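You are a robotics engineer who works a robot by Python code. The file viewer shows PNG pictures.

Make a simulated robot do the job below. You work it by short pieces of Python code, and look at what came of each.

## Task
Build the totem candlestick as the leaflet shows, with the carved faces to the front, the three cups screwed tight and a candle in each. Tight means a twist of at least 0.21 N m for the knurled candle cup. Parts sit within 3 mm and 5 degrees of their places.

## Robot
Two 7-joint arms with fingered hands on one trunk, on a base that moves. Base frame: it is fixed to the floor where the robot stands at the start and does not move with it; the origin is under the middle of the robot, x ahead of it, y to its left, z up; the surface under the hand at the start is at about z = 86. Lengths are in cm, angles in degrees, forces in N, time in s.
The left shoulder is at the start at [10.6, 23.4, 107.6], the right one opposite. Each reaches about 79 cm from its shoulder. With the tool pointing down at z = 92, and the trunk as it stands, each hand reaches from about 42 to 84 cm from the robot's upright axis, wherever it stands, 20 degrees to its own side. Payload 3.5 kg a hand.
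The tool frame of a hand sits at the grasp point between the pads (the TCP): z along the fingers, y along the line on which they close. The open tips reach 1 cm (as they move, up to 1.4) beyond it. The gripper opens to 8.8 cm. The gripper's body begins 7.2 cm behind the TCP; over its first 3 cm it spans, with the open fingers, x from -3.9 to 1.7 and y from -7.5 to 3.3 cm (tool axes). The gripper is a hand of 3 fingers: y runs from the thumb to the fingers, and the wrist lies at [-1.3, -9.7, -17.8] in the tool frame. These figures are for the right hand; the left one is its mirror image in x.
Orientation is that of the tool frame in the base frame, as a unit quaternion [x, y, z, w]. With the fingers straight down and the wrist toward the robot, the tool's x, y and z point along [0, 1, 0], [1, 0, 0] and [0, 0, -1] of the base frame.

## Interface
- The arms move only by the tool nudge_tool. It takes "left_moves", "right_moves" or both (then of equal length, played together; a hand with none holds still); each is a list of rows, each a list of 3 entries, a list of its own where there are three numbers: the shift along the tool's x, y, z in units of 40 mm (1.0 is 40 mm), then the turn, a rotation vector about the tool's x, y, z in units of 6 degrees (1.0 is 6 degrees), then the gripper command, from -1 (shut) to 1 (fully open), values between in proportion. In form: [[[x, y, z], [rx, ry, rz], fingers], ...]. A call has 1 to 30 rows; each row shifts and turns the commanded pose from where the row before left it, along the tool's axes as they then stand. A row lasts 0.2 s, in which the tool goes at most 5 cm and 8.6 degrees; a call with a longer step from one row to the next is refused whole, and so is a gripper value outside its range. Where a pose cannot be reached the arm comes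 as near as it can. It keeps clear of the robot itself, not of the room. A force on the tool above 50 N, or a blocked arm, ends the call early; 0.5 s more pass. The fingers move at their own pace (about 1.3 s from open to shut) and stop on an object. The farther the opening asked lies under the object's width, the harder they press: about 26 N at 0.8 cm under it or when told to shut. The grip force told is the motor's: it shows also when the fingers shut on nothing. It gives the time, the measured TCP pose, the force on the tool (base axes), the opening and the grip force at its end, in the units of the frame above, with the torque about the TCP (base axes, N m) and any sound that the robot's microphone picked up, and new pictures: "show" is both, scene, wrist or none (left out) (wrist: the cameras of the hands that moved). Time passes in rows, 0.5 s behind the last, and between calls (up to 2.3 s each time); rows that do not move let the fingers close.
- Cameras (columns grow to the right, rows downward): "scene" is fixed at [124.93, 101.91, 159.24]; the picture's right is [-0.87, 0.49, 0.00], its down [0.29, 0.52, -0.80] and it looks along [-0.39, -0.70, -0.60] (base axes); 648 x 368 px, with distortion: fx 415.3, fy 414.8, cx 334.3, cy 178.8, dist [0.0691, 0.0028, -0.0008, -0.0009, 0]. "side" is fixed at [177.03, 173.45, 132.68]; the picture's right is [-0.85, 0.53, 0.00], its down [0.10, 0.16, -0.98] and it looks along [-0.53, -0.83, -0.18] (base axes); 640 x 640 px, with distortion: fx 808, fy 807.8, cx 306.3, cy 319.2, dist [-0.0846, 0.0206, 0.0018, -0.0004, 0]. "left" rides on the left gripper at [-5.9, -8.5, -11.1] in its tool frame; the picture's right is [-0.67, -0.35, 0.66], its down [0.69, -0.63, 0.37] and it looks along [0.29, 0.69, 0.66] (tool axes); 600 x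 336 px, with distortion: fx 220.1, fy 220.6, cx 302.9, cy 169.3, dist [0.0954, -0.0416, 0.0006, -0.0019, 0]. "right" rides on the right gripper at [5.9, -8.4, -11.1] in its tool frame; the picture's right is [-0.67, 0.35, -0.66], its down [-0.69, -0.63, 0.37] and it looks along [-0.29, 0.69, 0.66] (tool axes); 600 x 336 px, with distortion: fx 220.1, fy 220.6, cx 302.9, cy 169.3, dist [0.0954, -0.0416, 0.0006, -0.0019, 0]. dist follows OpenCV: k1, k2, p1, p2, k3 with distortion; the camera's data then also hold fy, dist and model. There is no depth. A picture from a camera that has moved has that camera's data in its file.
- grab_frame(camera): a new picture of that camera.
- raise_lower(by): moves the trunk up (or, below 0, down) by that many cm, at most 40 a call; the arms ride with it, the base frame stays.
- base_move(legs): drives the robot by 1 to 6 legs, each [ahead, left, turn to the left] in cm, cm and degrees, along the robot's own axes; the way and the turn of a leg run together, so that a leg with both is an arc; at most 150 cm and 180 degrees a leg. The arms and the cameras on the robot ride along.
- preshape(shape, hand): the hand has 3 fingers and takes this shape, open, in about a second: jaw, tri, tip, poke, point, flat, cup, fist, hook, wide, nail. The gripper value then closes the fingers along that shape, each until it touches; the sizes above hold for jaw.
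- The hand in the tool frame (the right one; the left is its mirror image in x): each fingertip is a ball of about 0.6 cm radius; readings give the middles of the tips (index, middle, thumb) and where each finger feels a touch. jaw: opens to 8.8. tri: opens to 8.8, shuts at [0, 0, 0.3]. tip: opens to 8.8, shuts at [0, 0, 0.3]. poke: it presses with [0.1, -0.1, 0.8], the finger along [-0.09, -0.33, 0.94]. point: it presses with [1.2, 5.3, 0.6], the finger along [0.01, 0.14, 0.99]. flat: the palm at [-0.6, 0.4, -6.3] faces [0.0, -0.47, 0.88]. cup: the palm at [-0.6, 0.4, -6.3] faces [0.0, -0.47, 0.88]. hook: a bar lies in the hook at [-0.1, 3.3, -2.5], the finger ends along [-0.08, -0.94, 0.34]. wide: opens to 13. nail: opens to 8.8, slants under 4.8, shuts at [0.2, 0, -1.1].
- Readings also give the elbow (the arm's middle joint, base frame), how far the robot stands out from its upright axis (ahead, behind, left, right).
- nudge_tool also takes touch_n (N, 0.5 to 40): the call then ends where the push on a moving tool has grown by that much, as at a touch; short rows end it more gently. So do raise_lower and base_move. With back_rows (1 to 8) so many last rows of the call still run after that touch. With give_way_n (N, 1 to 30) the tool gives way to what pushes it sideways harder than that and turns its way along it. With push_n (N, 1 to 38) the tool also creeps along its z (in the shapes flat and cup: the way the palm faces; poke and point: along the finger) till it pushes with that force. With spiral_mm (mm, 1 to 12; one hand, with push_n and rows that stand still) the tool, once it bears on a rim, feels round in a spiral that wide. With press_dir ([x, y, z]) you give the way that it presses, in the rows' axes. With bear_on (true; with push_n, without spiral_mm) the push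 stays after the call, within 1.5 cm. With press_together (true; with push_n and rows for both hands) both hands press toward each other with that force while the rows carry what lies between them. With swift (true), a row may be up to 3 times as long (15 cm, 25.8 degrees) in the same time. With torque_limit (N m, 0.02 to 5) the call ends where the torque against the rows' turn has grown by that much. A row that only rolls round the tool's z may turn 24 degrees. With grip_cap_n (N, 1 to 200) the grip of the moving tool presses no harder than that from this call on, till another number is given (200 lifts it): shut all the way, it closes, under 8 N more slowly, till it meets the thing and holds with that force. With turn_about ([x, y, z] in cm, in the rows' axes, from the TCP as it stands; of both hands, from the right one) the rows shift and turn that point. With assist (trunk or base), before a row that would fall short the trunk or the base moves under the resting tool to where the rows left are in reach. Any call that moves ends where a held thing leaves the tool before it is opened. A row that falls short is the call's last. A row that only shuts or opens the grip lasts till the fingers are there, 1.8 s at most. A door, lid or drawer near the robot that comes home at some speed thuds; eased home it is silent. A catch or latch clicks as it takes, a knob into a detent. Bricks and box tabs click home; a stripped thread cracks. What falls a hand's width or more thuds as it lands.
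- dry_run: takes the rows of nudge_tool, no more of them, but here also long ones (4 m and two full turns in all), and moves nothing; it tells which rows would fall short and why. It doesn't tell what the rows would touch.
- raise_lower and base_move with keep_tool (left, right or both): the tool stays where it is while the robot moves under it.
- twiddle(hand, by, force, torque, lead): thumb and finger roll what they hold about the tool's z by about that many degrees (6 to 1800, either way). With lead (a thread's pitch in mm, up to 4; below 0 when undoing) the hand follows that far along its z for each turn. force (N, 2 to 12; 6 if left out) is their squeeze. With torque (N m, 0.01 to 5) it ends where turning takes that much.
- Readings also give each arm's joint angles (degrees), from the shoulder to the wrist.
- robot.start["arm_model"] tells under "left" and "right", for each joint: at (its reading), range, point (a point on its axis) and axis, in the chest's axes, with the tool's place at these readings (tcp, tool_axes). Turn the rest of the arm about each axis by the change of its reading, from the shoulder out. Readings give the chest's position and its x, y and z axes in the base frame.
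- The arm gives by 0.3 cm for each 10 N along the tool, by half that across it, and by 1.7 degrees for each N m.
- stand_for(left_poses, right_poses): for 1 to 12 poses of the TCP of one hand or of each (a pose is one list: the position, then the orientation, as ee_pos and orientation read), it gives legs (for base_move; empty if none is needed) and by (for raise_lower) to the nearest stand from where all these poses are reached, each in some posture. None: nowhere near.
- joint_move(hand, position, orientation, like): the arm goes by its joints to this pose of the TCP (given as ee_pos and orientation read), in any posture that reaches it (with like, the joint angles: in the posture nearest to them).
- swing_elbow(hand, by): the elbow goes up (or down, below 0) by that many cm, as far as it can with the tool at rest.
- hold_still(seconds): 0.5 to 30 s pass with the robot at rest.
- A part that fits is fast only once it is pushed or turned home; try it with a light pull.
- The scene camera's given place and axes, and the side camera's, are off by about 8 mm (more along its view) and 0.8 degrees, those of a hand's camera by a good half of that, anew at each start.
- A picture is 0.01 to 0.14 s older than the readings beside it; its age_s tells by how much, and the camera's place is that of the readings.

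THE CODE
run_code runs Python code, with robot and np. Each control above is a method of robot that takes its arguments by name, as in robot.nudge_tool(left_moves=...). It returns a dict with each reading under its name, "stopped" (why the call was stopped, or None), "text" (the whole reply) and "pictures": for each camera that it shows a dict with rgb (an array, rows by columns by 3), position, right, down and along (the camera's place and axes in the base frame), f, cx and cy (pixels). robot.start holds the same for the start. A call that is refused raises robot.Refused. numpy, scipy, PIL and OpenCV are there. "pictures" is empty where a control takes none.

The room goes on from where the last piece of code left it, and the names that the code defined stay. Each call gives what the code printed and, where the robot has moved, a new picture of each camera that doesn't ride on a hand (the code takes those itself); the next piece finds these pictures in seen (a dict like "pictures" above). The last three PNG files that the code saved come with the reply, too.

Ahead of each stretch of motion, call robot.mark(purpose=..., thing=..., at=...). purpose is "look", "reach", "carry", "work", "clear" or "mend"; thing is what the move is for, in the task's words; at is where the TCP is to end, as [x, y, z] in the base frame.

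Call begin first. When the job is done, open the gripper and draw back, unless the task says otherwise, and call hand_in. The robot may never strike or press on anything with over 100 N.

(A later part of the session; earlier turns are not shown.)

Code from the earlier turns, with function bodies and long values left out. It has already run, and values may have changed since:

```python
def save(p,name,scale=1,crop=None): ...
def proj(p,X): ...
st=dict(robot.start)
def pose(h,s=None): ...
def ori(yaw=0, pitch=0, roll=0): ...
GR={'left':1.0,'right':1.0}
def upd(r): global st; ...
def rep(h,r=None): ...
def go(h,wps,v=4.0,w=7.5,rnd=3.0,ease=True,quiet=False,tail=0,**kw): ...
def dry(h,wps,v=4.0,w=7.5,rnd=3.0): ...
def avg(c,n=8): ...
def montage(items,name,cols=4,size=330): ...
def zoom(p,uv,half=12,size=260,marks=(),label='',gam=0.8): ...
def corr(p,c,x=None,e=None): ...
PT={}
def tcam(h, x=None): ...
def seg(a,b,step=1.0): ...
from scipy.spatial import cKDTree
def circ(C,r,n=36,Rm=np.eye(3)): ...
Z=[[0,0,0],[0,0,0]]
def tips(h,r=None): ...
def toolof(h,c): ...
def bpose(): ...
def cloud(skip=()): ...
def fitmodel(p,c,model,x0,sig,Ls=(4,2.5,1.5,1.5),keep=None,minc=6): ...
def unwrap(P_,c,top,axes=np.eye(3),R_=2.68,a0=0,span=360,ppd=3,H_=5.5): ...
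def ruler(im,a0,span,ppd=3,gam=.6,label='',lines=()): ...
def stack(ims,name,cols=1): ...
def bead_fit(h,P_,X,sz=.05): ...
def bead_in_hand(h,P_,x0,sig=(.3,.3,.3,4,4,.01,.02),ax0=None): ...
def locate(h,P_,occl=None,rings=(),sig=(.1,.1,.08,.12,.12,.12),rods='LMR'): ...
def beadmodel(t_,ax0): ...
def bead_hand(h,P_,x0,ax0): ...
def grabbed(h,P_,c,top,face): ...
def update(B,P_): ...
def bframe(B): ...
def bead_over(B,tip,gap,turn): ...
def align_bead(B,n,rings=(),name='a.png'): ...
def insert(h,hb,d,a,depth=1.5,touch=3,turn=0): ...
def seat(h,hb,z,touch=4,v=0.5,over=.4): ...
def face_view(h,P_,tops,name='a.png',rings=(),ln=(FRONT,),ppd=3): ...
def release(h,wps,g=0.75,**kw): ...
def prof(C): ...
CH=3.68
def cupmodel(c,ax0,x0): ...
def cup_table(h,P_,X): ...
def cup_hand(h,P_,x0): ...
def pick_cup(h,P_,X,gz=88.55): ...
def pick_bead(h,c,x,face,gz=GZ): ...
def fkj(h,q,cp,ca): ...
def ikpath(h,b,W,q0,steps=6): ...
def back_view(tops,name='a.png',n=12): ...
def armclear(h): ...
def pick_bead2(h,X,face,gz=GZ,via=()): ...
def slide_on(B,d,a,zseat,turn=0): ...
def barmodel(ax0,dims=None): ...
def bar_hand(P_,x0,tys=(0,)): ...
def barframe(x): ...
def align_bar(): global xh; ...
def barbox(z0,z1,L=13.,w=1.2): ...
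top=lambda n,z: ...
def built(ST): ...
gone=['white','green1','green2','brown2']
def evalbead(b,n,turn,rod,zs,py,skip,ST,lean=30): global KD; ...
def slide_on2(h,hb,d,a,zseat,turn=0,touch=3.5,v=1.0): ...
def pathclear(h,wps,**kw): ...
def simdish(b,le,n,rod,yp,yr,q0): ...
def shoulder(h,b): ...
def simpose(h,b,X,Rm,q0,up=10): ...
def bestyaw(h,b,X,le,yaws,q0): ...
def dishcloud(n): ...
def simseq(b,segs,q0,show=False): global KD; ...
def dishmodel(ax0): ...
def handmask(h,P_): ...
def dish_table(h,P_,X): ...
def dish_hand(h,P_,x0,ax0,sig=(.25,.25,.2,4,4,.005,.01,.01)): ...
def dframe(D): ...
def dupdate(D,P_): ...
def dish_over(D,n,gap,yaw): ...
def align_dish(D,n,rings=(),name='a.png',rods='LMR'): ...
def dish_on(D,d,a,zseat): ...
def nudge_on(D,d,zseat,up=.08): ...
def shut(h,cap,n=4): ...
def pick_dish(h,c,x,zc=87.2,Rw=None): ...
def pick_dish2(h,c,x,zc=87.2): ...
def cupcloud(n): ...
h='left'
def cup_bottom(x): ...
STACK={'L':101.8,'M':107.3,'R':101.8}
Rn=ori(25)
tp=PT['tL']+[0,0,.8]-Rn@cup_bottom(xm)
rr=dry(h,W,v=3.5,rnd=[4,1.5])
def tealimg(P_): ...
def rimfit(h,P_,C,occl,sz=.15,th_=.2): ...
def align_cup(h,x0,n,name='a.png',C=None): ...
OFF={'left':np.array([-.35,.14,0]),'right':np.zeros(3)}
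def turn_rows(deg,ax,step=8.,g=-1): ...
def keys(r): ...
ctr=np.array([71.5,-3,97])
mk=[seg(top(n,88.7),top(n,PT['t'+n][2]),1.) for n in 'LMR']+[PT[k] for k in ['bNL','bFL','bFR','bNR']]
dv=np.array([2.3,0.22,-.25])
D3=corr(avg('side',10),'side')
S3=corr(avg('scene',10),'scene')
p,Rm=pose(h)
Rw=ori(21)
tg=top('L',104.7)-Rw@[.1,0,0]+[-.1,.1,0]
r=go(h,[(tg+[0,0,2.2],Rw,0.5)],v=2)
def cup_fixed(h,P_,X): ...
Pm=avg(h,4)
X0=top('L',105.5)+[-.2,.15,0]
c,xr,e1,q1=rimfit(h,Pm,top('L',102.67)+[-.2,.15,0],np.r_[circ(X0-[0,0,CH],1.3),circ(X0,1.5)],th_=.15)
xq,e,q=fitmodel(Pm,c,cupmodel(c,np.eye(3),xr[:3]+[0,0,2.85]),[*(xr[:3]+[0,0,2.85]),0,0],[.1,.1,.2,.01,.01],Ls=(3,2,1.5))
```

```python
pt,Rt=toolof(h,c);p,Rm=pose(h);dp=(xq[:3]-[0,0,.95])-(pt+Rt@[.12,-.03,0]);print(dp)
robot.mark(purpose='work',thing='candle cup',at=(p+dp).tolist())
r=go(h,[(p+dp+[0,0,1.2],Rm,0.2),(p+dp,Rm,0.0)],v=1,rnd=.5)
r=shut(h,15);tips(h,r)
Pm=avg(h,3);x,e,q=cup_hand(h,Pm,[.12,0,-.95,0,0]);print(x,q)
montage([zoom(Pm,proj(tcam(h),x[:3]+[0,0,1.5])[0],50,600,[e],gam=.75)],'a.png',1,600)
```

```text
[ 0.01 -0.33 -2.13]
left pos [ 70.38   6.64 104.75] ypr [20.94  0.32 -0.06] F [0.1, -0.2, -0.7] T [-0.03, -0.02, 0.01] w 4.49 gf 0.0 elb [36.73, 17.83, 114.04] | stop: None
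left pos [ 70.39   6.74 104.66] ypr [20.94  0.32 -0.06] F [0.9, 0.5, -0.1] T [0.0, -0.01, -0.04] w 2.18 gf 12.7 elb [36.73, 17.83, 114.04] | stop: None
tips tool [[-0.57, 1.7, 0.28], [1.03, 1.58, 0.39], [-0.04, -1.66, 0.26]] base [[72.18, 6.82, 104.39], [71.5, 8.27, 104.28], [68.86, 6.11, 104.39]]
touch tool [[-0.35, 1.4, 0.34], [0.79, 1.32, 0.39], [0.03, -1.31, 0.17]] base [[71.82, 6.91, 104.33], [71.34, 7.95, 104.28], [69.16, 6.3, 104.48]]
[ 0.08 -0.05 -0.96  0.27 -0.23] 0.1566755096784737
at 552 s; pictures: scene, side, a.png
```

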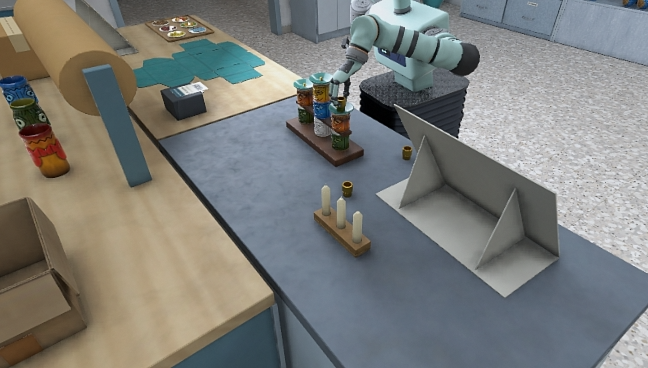

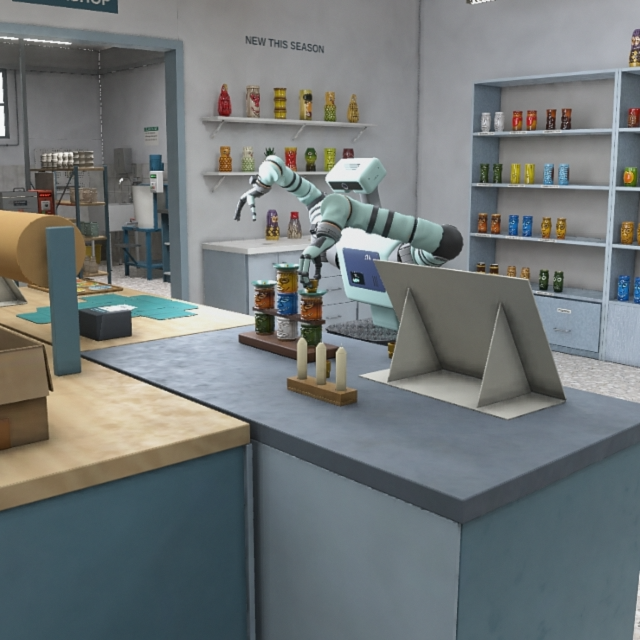

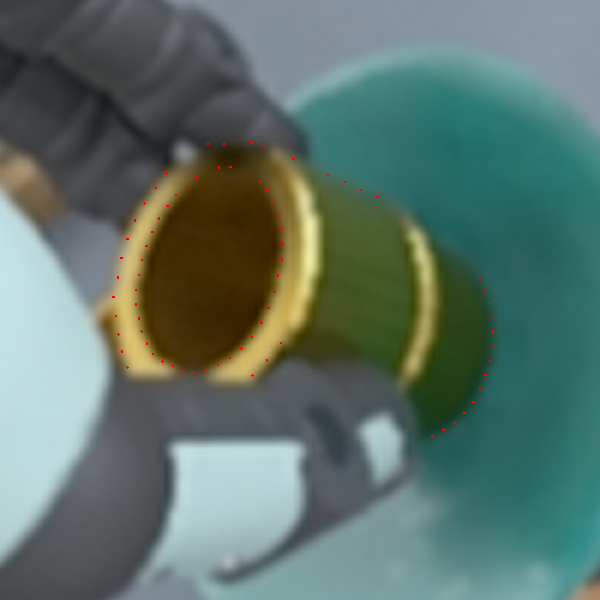

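```python
def tighten(h,ax,goal=.27,maxdeg=40,step=5,maxdef=.6):
    f0=np.array(st[h+'_fingertips']);tot=0;log=[]
    while tot<maxdeg:
        r=upd(robot.nudge_tool(**{h+'_moves':turn_rows(step,ax,2.5)}));tot+=step
        F=np.array(st[h+'_wrist_force']);T=np.array(st[h+'_wrist_torque']);ft=np.array(st[h+'_fingertips']);df=ft[:,0]-f0[:,0]
        print(tot,'T',T,'F',F,'give',df,'w',st[h+'_gripper_width'],'gf',st[h+'_gripper_force'],r['stopped'],r.get('heard'));log.append(T[2])
        if r['stopped'] or T[2]>=goal or np.abs(df).max()>maxdef or np.hypot(*F[:2])>4.5: break
    return r,log
r,log=tighten(h,x[:2]);tips(h,r)
```

```text
5 T [0.03 0.   0.04] F [ 0.7  0.9 -0.5] give [ 0.04 -0.07 -0.05] w 2.12 gf 10.7 None None
10 T [-0.01  0.01  0.08] F [0.9 0.7 0.2] give [ 0.05 -0.12 -0.22] w 2.05 gf 14.6 None None
15 T [0.03 0.01 0.15] F [ 1.1  3.2 -0.6] give [ 0.18 -0.12 -0.29] w 2.05 gf 15.3 None None
20 T [ 0.03 -0.04  0.28] F [ 0.2  2.9 -0.2] give [ 0.18 -0.08 -0.29] w 2.05 gf 15.3 None None
tips tool [[-0.39, 1.7, 0.3], [0.95, 1.43, 0.27], [-0.33, -1.66, 0.16]] base [[72.08, 6.45, 104.33], [71.78, 7.79, 104.36], [68.72, 6.43, 104.45]]
touch tool [[-0.34, 1.46, 0.31], [0.8, 1.32, 0.34], [-0.18, -1.31, 0.13]] base [[71.84, 6.5, 104.32], [71.67, 7.63, 104.29], [69.07, 6.59, 104.48]]
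at 555 s; pictures: scene, side
```

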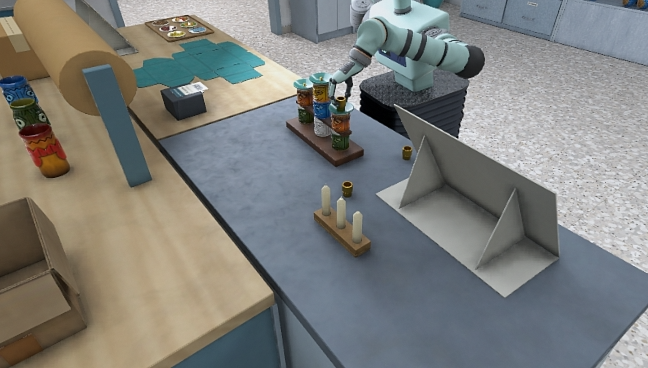

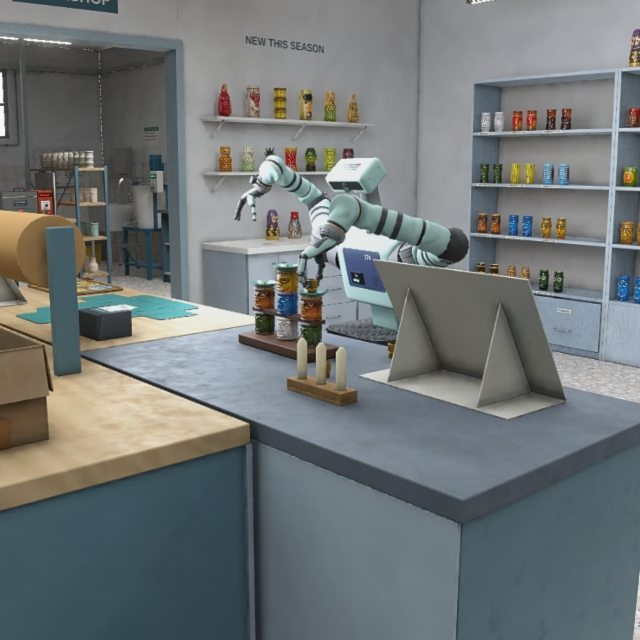

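```python
def meanT(h,n=8):
    Ts=[];Fs=[]
    for i in range(n):
        r=robot.grab_frame(camera=h)
        if h+'_wrist_torque' not in r: r=robot.hold_still(seconds=0.5)
        Ts.append(r[h+'_wrist_torque']);Fs.append(r[h+'_wrist_force'])
    upd(r);Ts=np.array(Ts);print('Tz',Ts[:,2],'mean',Ts.mean(0),'F',np.mean(Fs,0),'clock',r.get('clock'));return Ts.mean(0)
print(robot.grab_frame(camera=h).keys())
Tm=meanT(h,6)
```

```text
dict_keys(['stopped', 'text', 'taken', 'pictures'])
Tz [0.31 0.25 0.24 0.28 0.23 0.26] mean [-0.01 -0.01  0.26] F [ 0.08  1.73 -0.38] clock 558.1
at 558 s; pictures: scene, side
```

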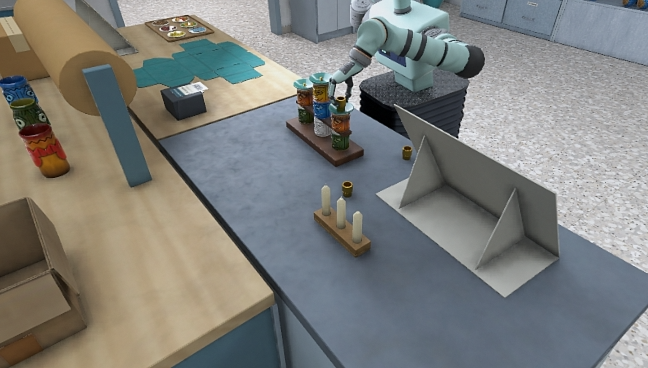

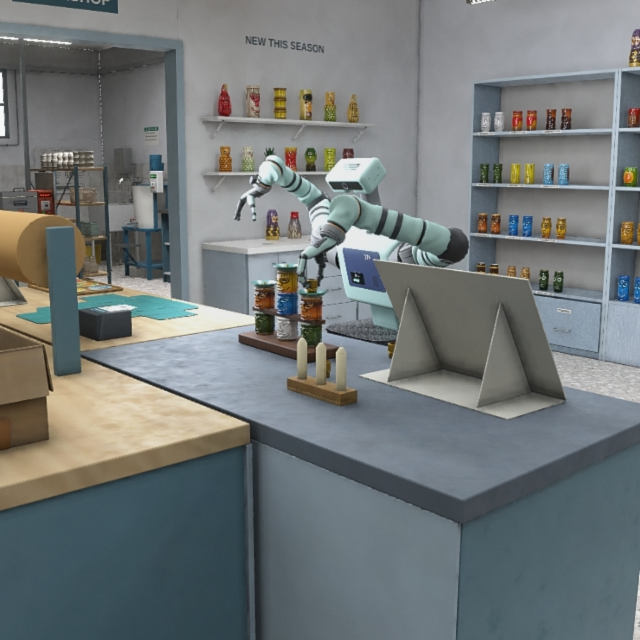

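```python
r,log=tighten(h,x[:2],goal=.0,step=3);Tm=meanT(h,2)
KD=cKDTree(np.concatenate([cloud(gone),built(STACK|{'L':101.3,'M':106.8,'R':101.3})]+[dishcloud(k) for k in 'LMR']+[cupcloud('L')]))
b=(*bpose(),0);p,Rm=pose(h);X=np.array([*PT['cup1'][:2],88.6])
for yaw in (-10,10):
    Rw=ori(yaw);W=[(p+[0,0,5],Rm,0.2),(X+[2,-1,17],Rw,0.3),(X+[0,0,4.5],Rw,0.3),(X,Rw,0.1)]
    pathclear(h,W,rnd=[2,6,1]);dry(h,W,rnd=[2,6,1])
    for o in ikpath(h,b,[w[:2] for w in W],st['left_joint angles']): print(*o)
```

```text
3 T [ 0.01 -0.03  0.14] F [3.6 4.4 0.9] give [-0.09 -0.02  0.64] w 2.03 gf 15.3 None None
Tz [0.14 0.07] mean [ 0.03 -0.04  0.11] F [ 2.95  4.8  -0.15] clock 559.9
hand clearance [(3.9, 6), (5.6, 6), (4.6, 6), (5.2, 6), (7.3, 6), (8.6, 6), (9.5, 6), (8.2, 3), (7.0, 3), (5.9, 3), (5.5, 3)]
11 every row is in reach
left fingertips at the last pose, as now bent (base frame): [[55.0, 17.4, 88.3], [55.0, 18.8, 88.3], [51.9, 18.9, 88.4]]
0.0 18.0 [ 37.  18. 114.] [ 93.  87. -47.  89. 117. -98.  52.]
0.0 20.7 [ 18.  18. 120.] [ 76. 128. -57. 104. 143. -67.   7.]
0.0 15.8 [ 17.  18. 119.] [ 75. 129. -79. 114. 133. -40.  -8.]
0.0 13.5 [ 18.  19. 119.] [ 73. 126. -85. 115. 128. -31. -11.]
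hand clearance [(3.9, 6), (5.6, 6), (4.8, 6), (5.7, 6), (8.0, 6), (9.7, 6), (8.3, 6), (7.4, 6), (6.8, 3), (5.6, 3), (5.1, 3)]
11 every row is in reach
left fingertips at the last pose, as now bent (base frame): [[55.1, 18.0, 88.3], [54.7, 19.4, 88.3], [51.7, 18.3, 88.4]]
0.0 18.0 [ 37.  18. 114.] [ 93.  87. -47.  89. 117. -98.  52.]
0.0 22.3 [ 17.  18. 120.] [ 78. 128. -56. 111. 126. -69.  39.]
0.0 17.4 [ 16.  18. 120.] [ 75. 130. -77. 121. 104. -41.  37.]
0.0 15.3 [ 18.  19. 119.] [ 72. 127. -82. 122.  91. -33.  43.]
at 560 s; pictures: scene, side
```

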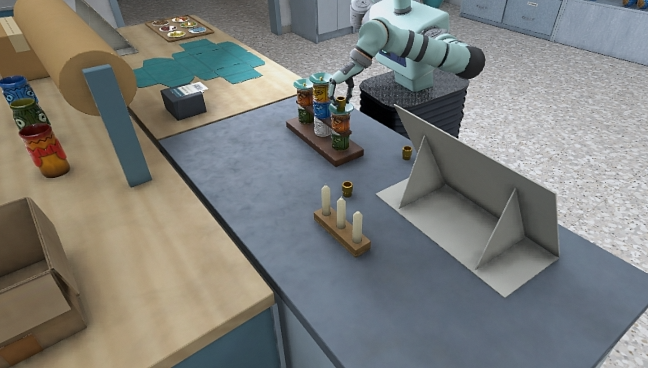

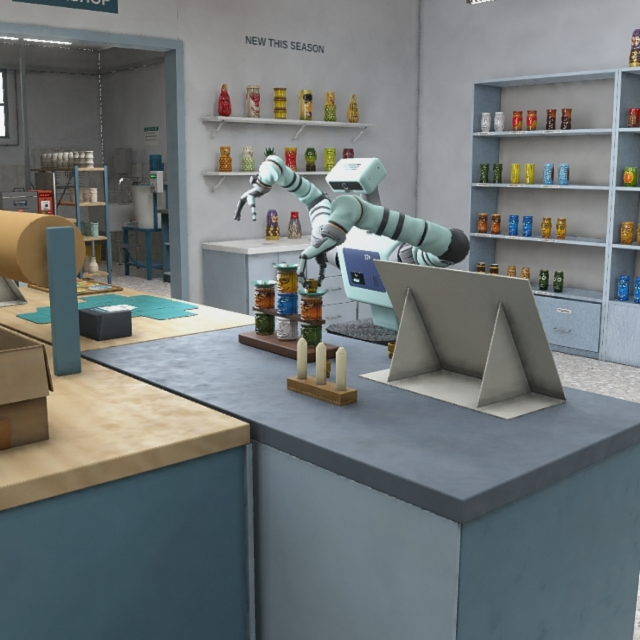

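```python
robot.mark(purpose='clear',thing='candle cup',at=(p+[0,0,5]).tolist())
r=upd(robot.nudge_tool(left_moves=[Z+[0.2]]));GR[h]=0.2;rep(h,r)
Rw=ori(10)
robot.mark(purpose='reach',thing='candle cup',at=X.tolist())
r=go(h,[(p+[0,0,5],Rm,0.3),(X+[2,-1,17],Rw,0.6),(X+[0,0,4.5],Rw,0.8)],rnd=[2,6],v=3.5);armclear(h)
r=upd(robot.preshape(shape='tip',hand=h));GR[h]=1;tips(h,r)
Pv=avg(h,3);c,x,e,q=cup_table(h,Pv,PT['cup1']);print(x,q,len(e))
montage([zoom(Pv,proj(c,x[:3]-[0,0,1.5])[0],50,600,[e],gam=.75)],'a.png',1,600);save(Pv,'b.png',1.5)
```

```text
left pos [ 70.39   6.85 104.62] ypr [-1.95  0.16  0.16] F [0.4, 0.1, 0.3] T [-0.04, -0.04, 0.01] w 5.17 gf 0.1 elb [35.38, 18.76, 113.12] | stop: None
left pos [53.61 18.26 93.04] ypr [ 9.82  0.07 -0.09] F [-0.2, -0.4, 0.2] T [-0.01, 0.02, -0.01] w 8.01 gf 0.0 elb [16.53, 18.45, 120.22] | stop: None
arm clearance 17.4 at [ 43.95  17.86 111.03] to [ 60.41  27.75 100.1 ]
tips tool [[-0.09, 4.57, 0.33], [0.8, -0.22, -3.75], [-0.03, -5.02, 0.05]] base [[58.1, 18.78, 92.82], [53.23, 18.84, 96.9], [48.64, 17.2, 93.1]]
[53.57 18.59 89.78 -0.    0.  ] 0.16018098907559628 89
at 565 s; pictures: scene, side, a.png, b.png
```

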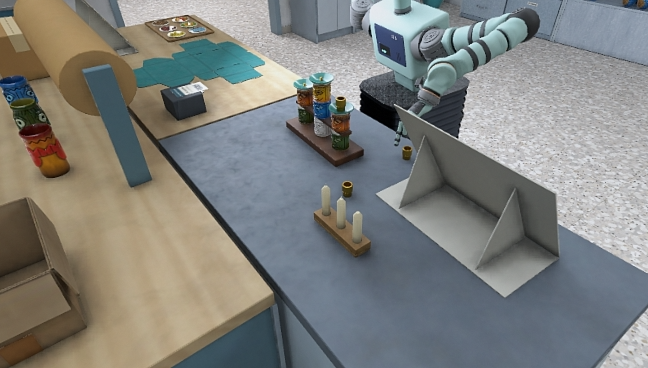

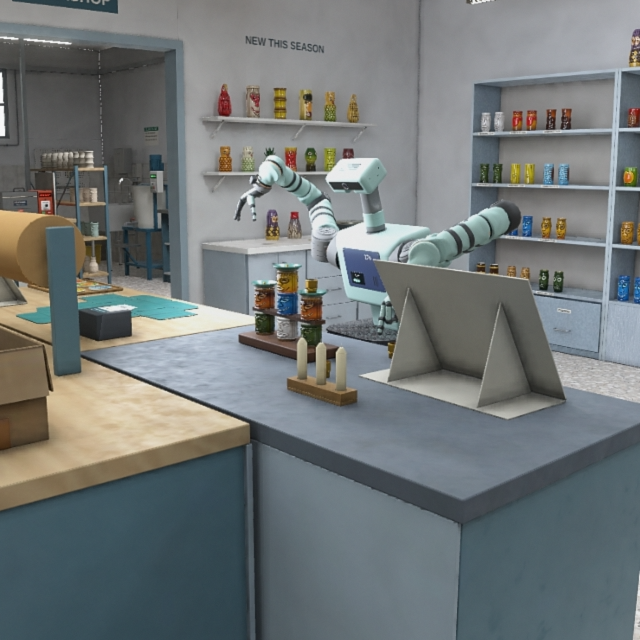

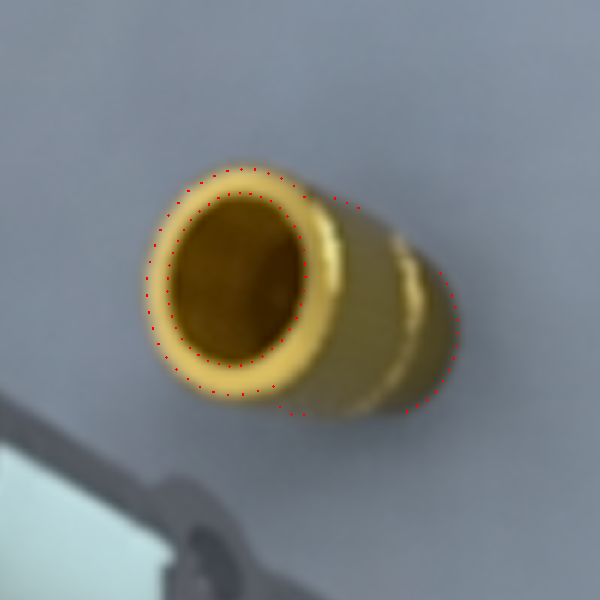

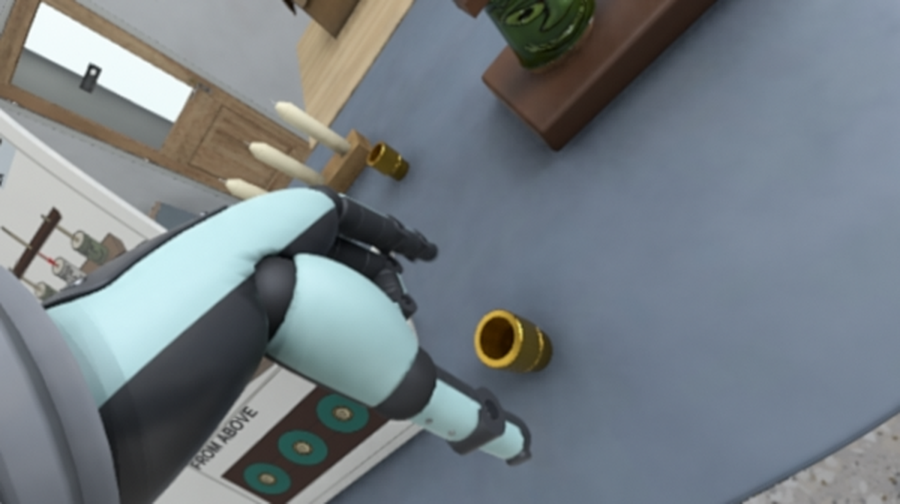

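```python
xc,Pb,e=pick_cup(h,Pv,x[:3],gz=88.7)
assert st['left_gripper_force']>8 and st['left_gripper_width']>2 and np.abs(xc[:2]).max()<.3
p,Rm=pose(h);Rn=ori(42);tp=PT['tR']+[0,0,.8]-Rn@cup_bottom(xc)+[-.15,.1,0]
W=[(p+[0,0,8],Rm),(np.array([59,-5,107.]),ori(25)),(np.array([66,-14.5,tp[2]+2]),Rn),(tp+[0,0,1.8],Rn),(tp,Rn)]
pathclear(h,W,v=3.5,rnd=[5,8,3,1.3]);rr=dry(h,W,v=3.5,rnd=[5,8,3,1.3]);assert 'every row is in reach' in rr['text']
for o in ikpath(h,b,W,st['left_joint angles']): print(*o)
robot.mark(purpose='carry',thing='candle cup',at=[*PT['tR'][:2],105.4])
r=go(h,W,v=3.5,rnd=[5,8,3,1.3],tail=1);print(tp,st["left joints allow a turn about the tool's z of"]);armclear(h)
OFF['left']=np.array([-.2,.12,0])
x,d,a,Pa=align_cup(h,xc,'R')
```

```text
cup [53.55 18.57 89.83] 0.13915856678448058 89
left pos [53.41 18.55 88.95] ypr [ 9.73 -0.07  0.09] F [0.4, 0.4, -0.2] T [0.01, -0.02, 0.01] w 4.12 gf 0.1 elb [17.77, 18.8, 119.8] | stop: None
left pos [53.38 18.55 88.93] ypr [ 9.73 -0.07  0.09] F [-0.8, 0.6, 0.8] T [0.0, 0.04, 0.04] w 2.49 gf 5.7 elb [17.69, 18.95, 119.63] | stop: None
tips tool [[0.09, 1.83, 0.29], [0.71, -0.38, -4.47], [-0.03, -1.78, 0.16]] base [[55.17, 18.95, 88.64], [52.89, 19.18, 93.4], [51.63, 18.22, 88.77]]
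touch tool [[-0.08, 1.45, 0.42], None, [-0.23, -1.38, 0.11]] base [[54.82, 18.72, 88.51], None, [52.06, 18.09, 88.82]]
in hand [-0.13 -0.04 -0.8   0.59  0.85] 0.31287896380492886 74
Traceback (most recent call last):
  File "code172", line 2, in <module>
    assert st['left_gripper_force']>8 and st['left_gripper_width']>2 and np.abs(xc[:2]).max()<.3
           ^^^^^^^^^^^^^^^^^^^^^^^^^^^^^^^^^^^^^^^^^^^^^^^^^^^^^^^^^^^^^^^^^^^^^^^^^^^^^^^^^^^^^
AssertionError
at 568 s; pictures: scene, side
```

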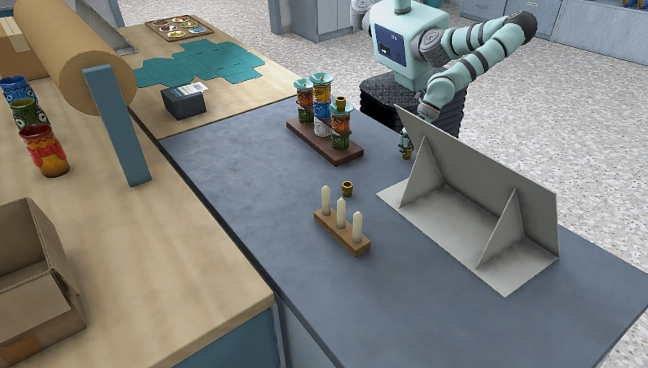

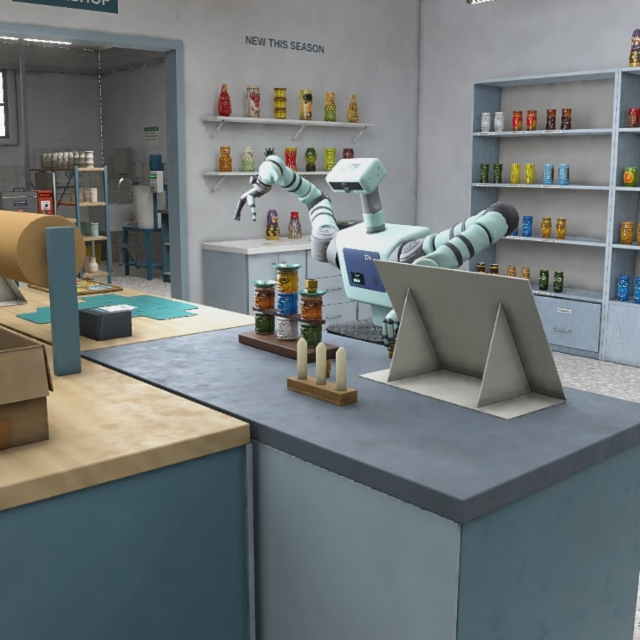

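```python
r=upd(robot.hold_still(seconds=0.5));rep(h,r);tips(h,r)
Pb=avg(h,3);xc,e,q=cup_hand(h,Pb,xc);print(xc,q,len(e))
montage([zoom(Pb,proj(tcam(h),xc[:3]+[0,0,1.5])[0],45,600,[e],gam=.75)],'a.png',1,600)
```

```text
left pos [53.4  18.55 88.96] ypr [ 9.82 -0.    0.  ] F [0.4, 0.6, -0.2] T [-0.02, 0.01, -0.01] w 2.37 gf 5.3 elb [17.69, 18.95, 119.63] | stop: None
tips tool [[-0.02, 1.8, 0.47], [0.66, -0.28, -4.81], [0.01, -1.9, 0.19]] base [[55.18, 18.84, 88.49], [53.01, 19.15, 93.77], [51.53, 18.24, 88.77]]
touch tool [[-0.12, 1.49, 0.32], None, [-0.22, -1.44, 0.2]] base [[54.89, 18.69, 88.64], None, [52.02, 18.09, 88.76]]
[-0.16 -0.13 -0.84  0.02  0.29] 0.22379480546491803 82
at 569 s; pictures: scene, side, a.png
```

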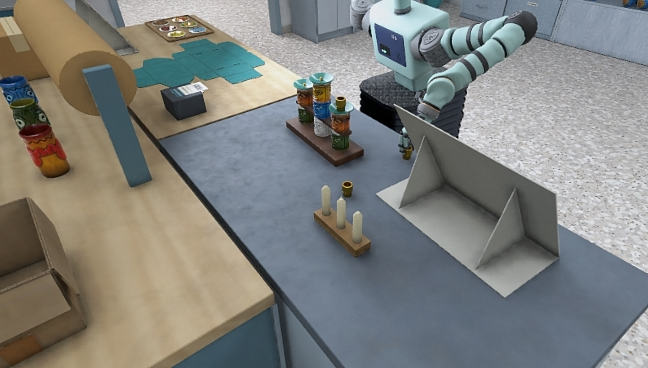

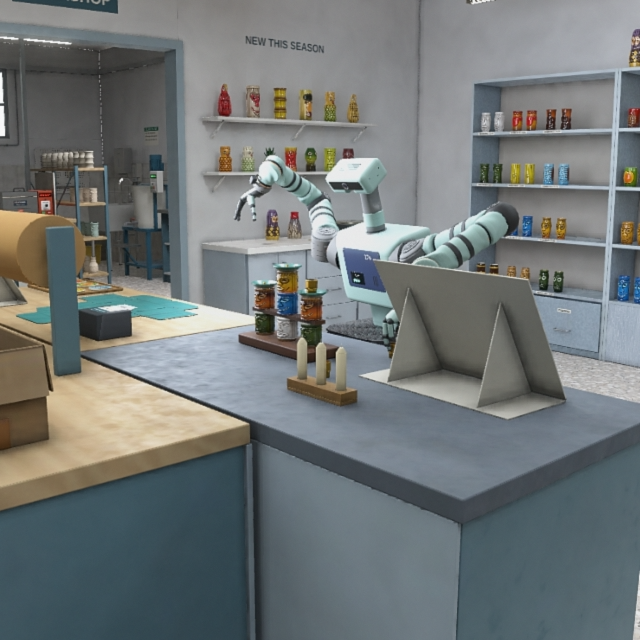

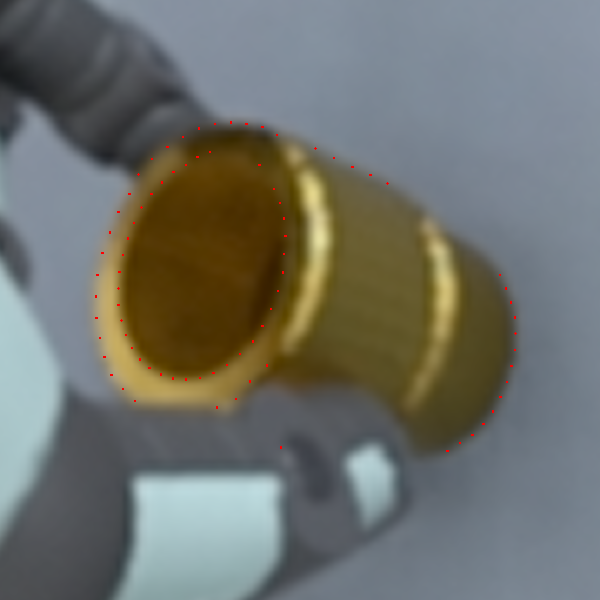

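```python
robot.mark(purpose='carry',thing='candle cup',at=[*PT['tR'][:2],105.4])
p,Rm=pose(h);r=go(h,[(p+[0,0,3],Rm)],v=2)
x2,e,q=cup_hand(h,avg(h,3),xc);print(x2,q);tips(h,r)
assert not r['stopped'] and np.abs(x2[:3]-xc[:3]).max()<.2 and np.abs(x2[3:]).max()<5 and st['left_gripper_force']>4
xc=x2;p,Rm=pose(h);Rn=ori(42);tp=PT['tR']+[0,0,.8]-Rn@cup_bottom(xc)+[-.15,.1,0]
W=[(p+[0,0,6],Rm),(np.array([59,-5,107.]),ori(25)),(np.array([66,-14.5,tp[2]+2]),Rn),(tp+[0,0,1.8],Rn),(tp,Rn)]
pathclear(h,W,v=3,rnd=[5,8,3,1.3]);rr=dry(h,W,v=3,rnd=[5,8,3,1.3]);assert 'every row is in reach' in rr['text']
o=ikpath(h,b,W,st['left_joint angles'])
for o_ in o: print(*o_)
assert min(o_[1] for o_ in o)>3
r=go(h,W,v=3,rnd=[5,8,3,1.3],tail=1);print(tp,st["left joints allow a turn about the tool's z of"]);armclear(h)
OFF['left']=np.array([-.2,.12,0])
x,d,a,Pa=align_cup(h,xc,'R')
```

```text
left pos [53.3 18.6 91.9] ypr [ 9.82 -0.07  0.09] F [0.6, -0.3, -0.4] T [-0.01, 0.03, -0.02] w 2.25 gf 12.4 elb [16.82, 18.46, 119.8] | stop: None
[-0.19 -0.06 -0.78  1.02 -1.02] 0.2961303001157905
tips tool [[0.05, 1.72, 0.36], [0.7, -0.25, -4.9], [0.03, -1.89, 0.21]] base [[54.99, 18.94, 91.54], [52.94, 19.24, 96.8], [51.43, 18.31, 91.69]]
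touch tool [[-0.11, 1.41, 0.29], None, [-0.13, -1.5, 0.21]] base [[54.71, 18.73, 91.61], None, [51.84, 18.22, 91.69]]
hand clearance [(6.5, 3), (7.1, 6), (9.1, 6), (8.6, 6), (6.8, 6), (5.5, 6), (5.0, 6), (5.3, 6), (5.5, 6), (3.7, 6), (2.5, 6), (2.0, 6), (2.1, 6), (2.8, 6), (3.5, 6), (3.4, 6), (3.5, 6), (2.9, 6)]
18 every row is in reach
left fingertips at the last pose, as now bent (base frame): [[73.8, -11.6, 106.2], [71.9, -12.4, 111.5], [71.2, -14.0, 106.4]]
0.0 19.8 [ 15.  18. 120.] [ 79. 133. -72. 119. 115. -51.  33.]
0.0 20.2 [ 38.  17. 115.] [  96.   83.  -43.  126.  133. -137.  135.]
0.0 17.7 [ 46.   6. 121.] [ 123.   60.  -75.  104.  136. -141.  159.]
0.0 13.8 [ 48.   4. 119.] [ 117.   56.  -70.   89.  124. -138.  144.]
0.0 12.7 [ 49.   5. 118.] [ 115.   56.  -70.   91.  122. -136.  145.]
left pos [ 72.4  -12.57 106.68] ypr [41.99  0.09 -0.21] F [-0.1, 0.4, -1.2] T [-0.01, 0.01, 0.0] w 2.26 gf 11.9 elb [47.41, 5.01, 119.53] | stop: None
[ 72.42 -12.86 106.5 ] [140.0, -50.0]
arm clearance 13.7 at [ 57.7   -9.05 122.64] to [ 68.11  -4.57 108.2 ]
in hand [-0.33 -0.12 -0.78  0.96 -3.08] 0.26 77 bottom [-0.13 -0.18  2.89]
dish [ 72.31 -13.   102.75   0.  ] 0.2 57 offset [ 0.06 -0.11 -0.89] axis [ 0.04 -0.03  1.  ]
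at 575 s; pictures: scene, side, a.png
```

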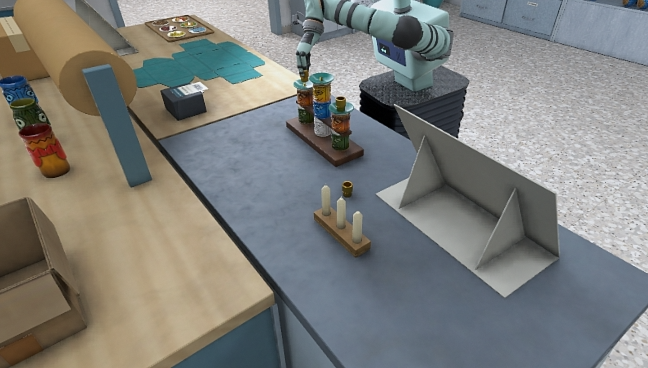

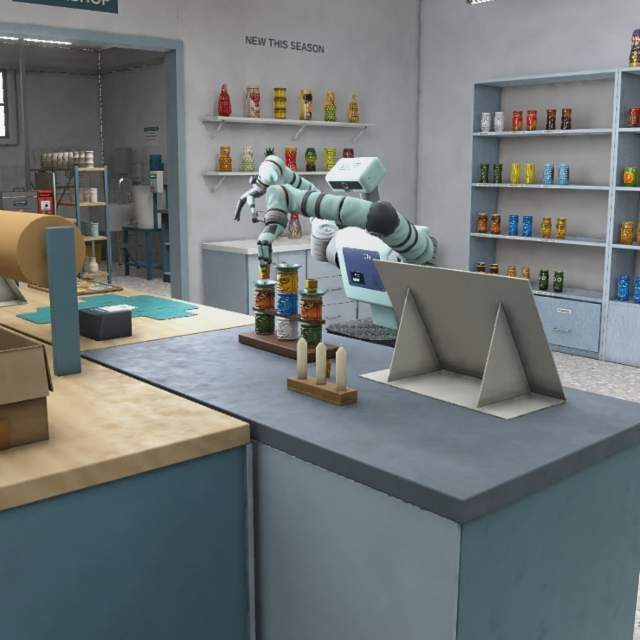

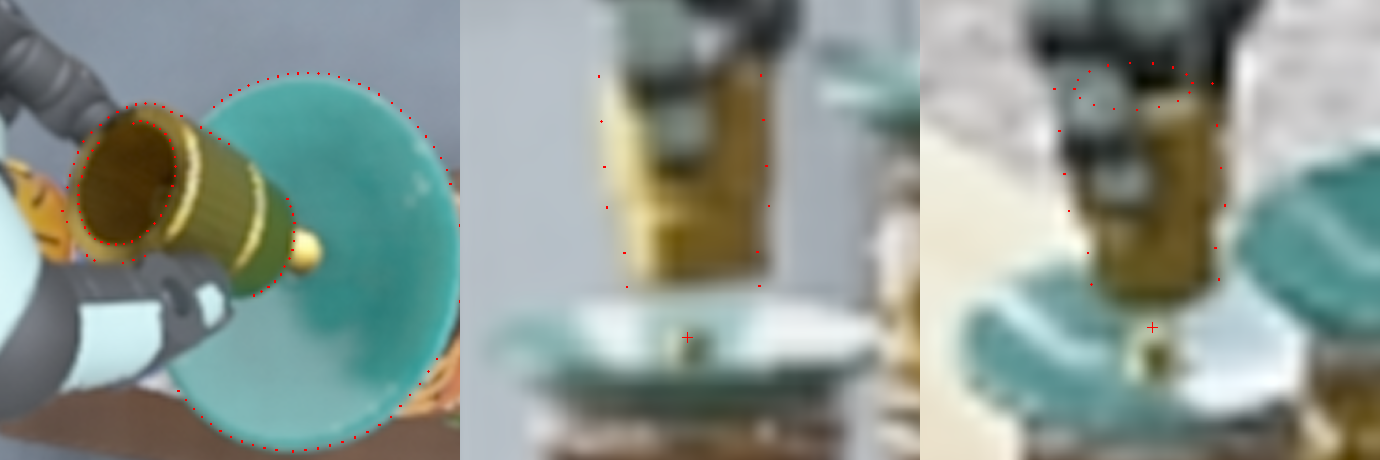

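```python
p,Rm=pose(h);dx=np.array([.10,-.14,0])
r=go(h,[(p+dx+[0,0,-.55],Rm),(p+dx+[0,0,-1.6],Rm)],v=0.22,rnd=0,touch_n=2,grip_cap_n=9);print(pose(h)[0]-p)
x,d,a,Pa=align_cup(h,x,'R')
```

```text
left pos [ 72.48 -12.86 105.27] ypr [41.99  0.15 -0.06] F [-1.6, 1.0, -1.5] T [0.05, -0.01, 0.0] w 2.26 gf 8.9 elb [47.89, 4.78, 119.09] | stop: stopped in row 9 (left hand): the force on the tool changed by as much as was asked; the commanded pose now lies on the row's line, as far along as the tool got
[ 0.08 -0.29 -1.41]
in hand [-0.29 -0.29 -0.86 -0.78 -1.49] 0.33 76 bottom [-0.19 -0.24  2.81]
dish [ 72.23 -13.01 102.75   0.  ] 0.22 57 offset [-0.02  0.14  0.38] axis [ 0.   -0.03  1.  ]
at 577 s; pictures: scene, side, a.png
```

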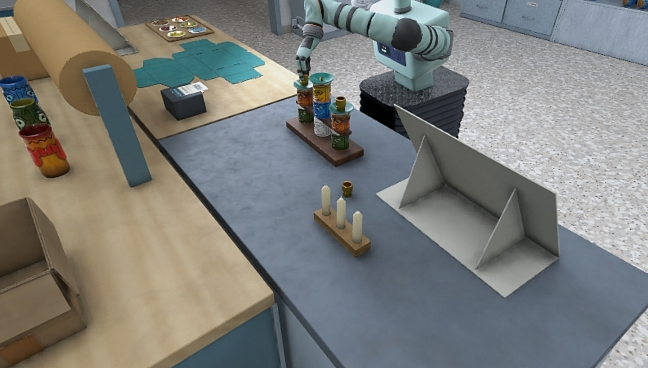

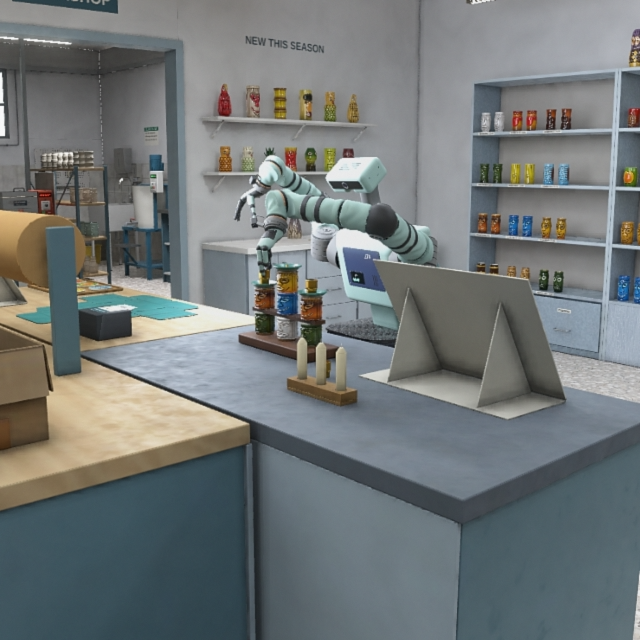

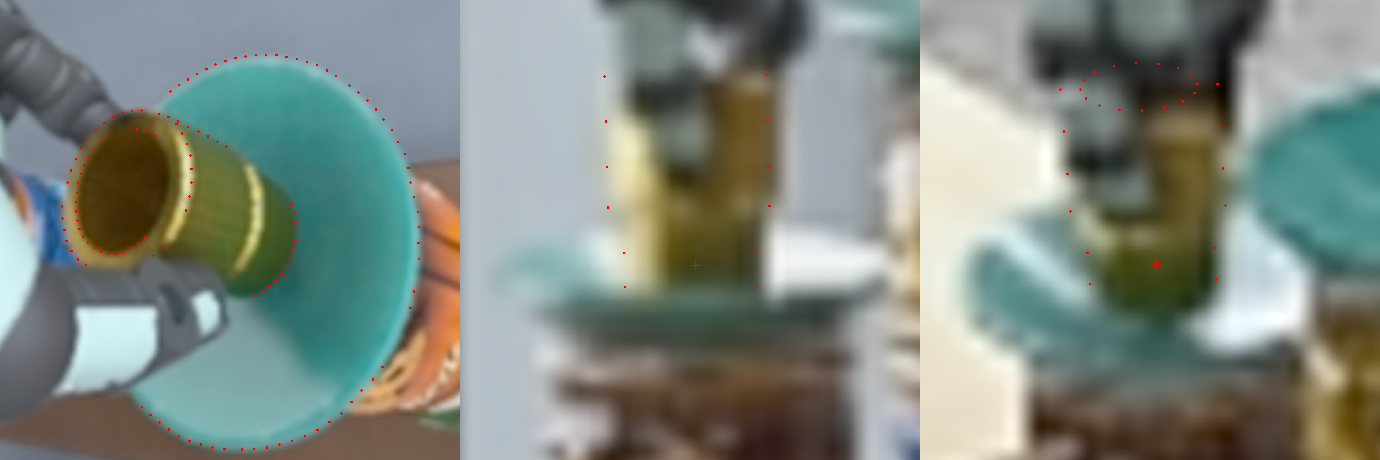

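```python
robot.mark(purpose='work',thing='candle cup',at=[*PT['tR'][:2],104.9])
p0_=pose(h)[0]
r=upd(robot.nudge_tool(left_moves=turn_rows(24,[-.22,-.12],8),push_n=2.5,torque_limit=0.15));rep(h,r);print(pose(h)[0]-p0_);tips(h,r)
x,d,a,Pa=align_cup(h,x,'R',name='b.png')
assert not r['stopped'] and d[2]>.3
cb=(x[:3]+cup_bottom(x))/2;print(cb)
r=upd(robot.nudge_tool(left_moves=[Z+[-.2],[[cb[0]/4,(cb[1]+.04)/4,0],[0,0,0],-.2]]));GR[h]=-.2
x,e,q=cup_hand(h,avg(h,3),np.r_[0,0,x[2],0,0]);print('centred',x,q)
assert np.abs(x[:2]).max()<.2
p0_=pose(h)[0]
r=upd(robot.twiddle(hand=h,by=1800,force=8,torque=0.1,lead=1.25));rep(h,r);print(pose(h)[0]-p0_);print(keys(r))
x,d,a,Pa=align_cup(h,x,'R')
```

```text
left pos [ 72.63 -12.85 105.2 ] ypr [18.14 -0.07  0.09] F [-4.3, 1.9, 2.5] T [-0.01, 0.0, 0.01] w 2.32 gf 8.9 elb [46.98, 8.3, 115.61] | stop: None
[ 0.15  0.01 -0.07]
tips tool [[-0.04, 1.59, 0.33], [0.7, -0.25, -4.9], [0.11, -1.89, 0.18]] base [[74.15, -12.39, 104.87], [72.18, -12.27, 110.1], [70.8, -13.33, 105.02]]
touch tool [[-0.1, 1.29, 0.34], None, [-0.08, -1.57, 0.2]] base [[73.89, -12.54, 104.86], None, [71.16, -13.41, 105.0]]
in hand [-0.24 -0.19 -0.81  0.28  0.74] 0.23 81 bottom [-0.29 -0.21  2.87]
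dish [ 72.3  -12.92 102.7    0.  ] 0.2 55 offset [-0.06  0.09  0.48] axis [-0.    0.02  1.  ]
[-0.26 -0.2   1.03]
centred [ 0.02 -0.2  -1.04 -1.34 -1.38] 0.2278622398183923
Traceback (most recent call last):
  File "code176", line 9, in <module>
    assert np.abs(x[:2]).max()<.2
           ^^^^^^^^^^^^^^^^^^^^^^
AssertionError
at 580 s; pictures: scene, side, b.png
```

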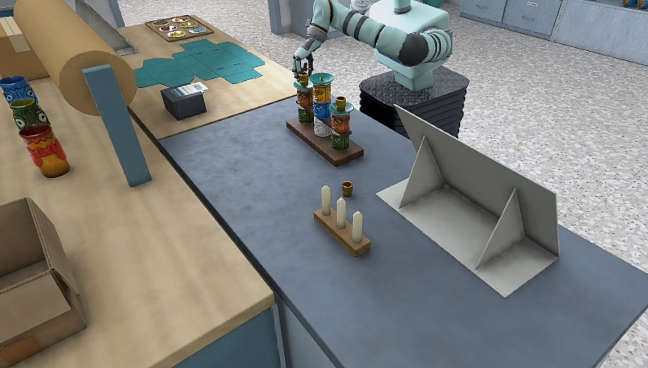

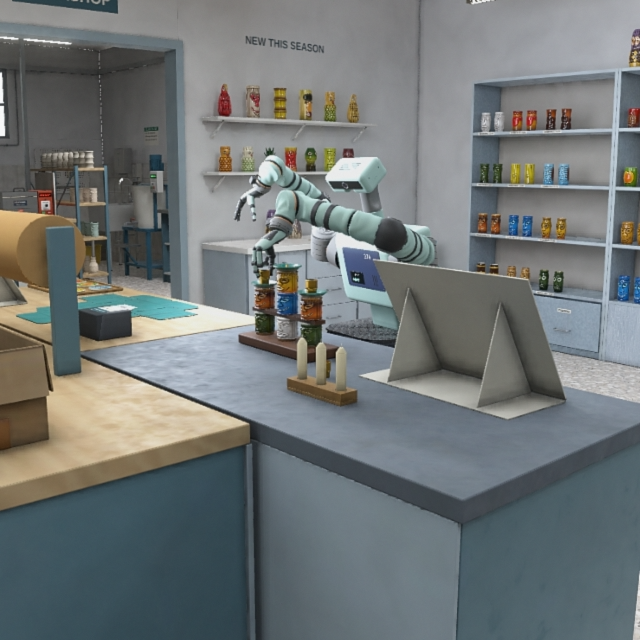

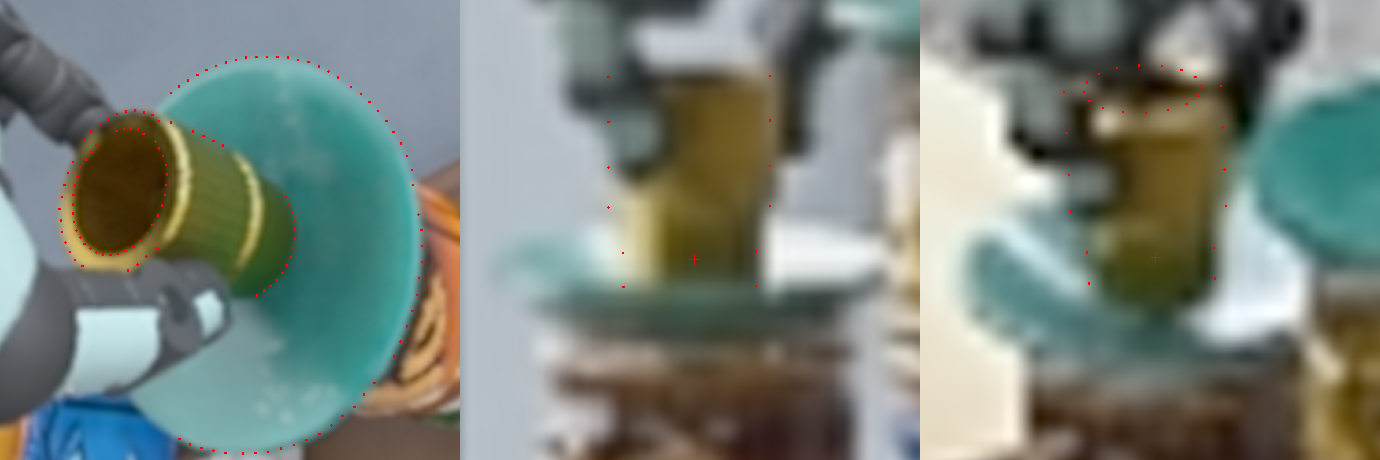

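```python
def cup_on_rod(h,n,name='a.png',depth=.45):
    Pm=avg(h,4);c=corr(Pm,h);X0=PT['t'+n]+[0,0,CH-depth]+OFF[h]
    c,xr,e1,q1=rimfit(h,Pm,PT['t'+n]-[0,0,.13]+OFF[h],np.r_[circ(X0-[0,0,CH],1.3),circ(X0,1.5)],th_=.15)
    X1=xr[:3]+[0,0,.13+CH-depth]
    xq,e,q=fitmodel(Pm,c,cupmodel(c,np.eye(3),X1),[*X1,0,0],[.08,.08,.12,.01,.01],Ls=(3,2,1.5));pt,Rt=toolof(h,c)
    print('dish',Rt.T@(xr[:3]-pt),round(q1,2),'cup',Rt.T@(xq[:3]-pt),round(q,2),len(e),'top over rim',round(xq[2]-xr[2],2))
    montage([zoom(Pm,proj(c,X0-[0,0,2])[0],62,600,[e,e1],gam=.75)],name,1,600)
    return Rt.T@(xq[:3]-pt),Rt.T@(xr[:3]-pt)
xq,xd=cup_on_rod(h,'R',name='b.png');cb=(xq+xd)/2
assert np.abs(cb[:2]).max()<.2
p0_=pose(h)[0]
r=upd(robot.twiddle(hand=h,by=1800,force=8,torque=0.1,lead=1.25));rep(h,r);print(pose(h)[0]-p0_);print(keys(r))
xq,xd=cup_on_rod(h,'R',depth=.85)
```

```text
dish [ 0.19 -0.11  2.35] 0.21 cup [ 0.14 -0.08 -0.94] 0.18 86 top over rim 3.29
left pos [ 72.65 -13.19 104.77] ypr [18.07 -0.09 -0.07] F [0.2, 0.2, -0.1] T [-0.01, -0.06, -0.01] w 2.52 gf 0.1 elb [46.95, 7.79, 115.54] | stop: the twist at the wrist rose to the torque asked for
[ 0.02  0.03 -0.36]
['clock: 635.8', 'left_ee_pos: [72.65, -13.19, 104.77]', 'left_wrist_force: [0.2, 0.2, -0.1]', 'left_mean force: [0.41, -0.09, 0.06]', 'left_wrist_torque: [-0.01, -0.06, -0.01]', 'left_gripper_width: 2.52', 'left_gripper_force: 0.1', 'left_fingertips: [[-0.87, 1.97, 0.3], [0.7, -0.25, -4.24], [0.91, -2.0, 0.31]]', 'left_joint angles: [107.5, 60.9, -64.2, 97.7, 107.9, -115.5, 112.4]', 'fingers rolled: 995.0', 'strokes: 27', 'stopped: the twist at the wrist rose to the torque asked for']
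dish [ 0.22 -0.1   2.19] 0.17 cup [ 0.12 -0.08 -0.77] 0.17 84 top over rim 2.96
at 636 s; pictures: scene, side, b.png, a.png
```

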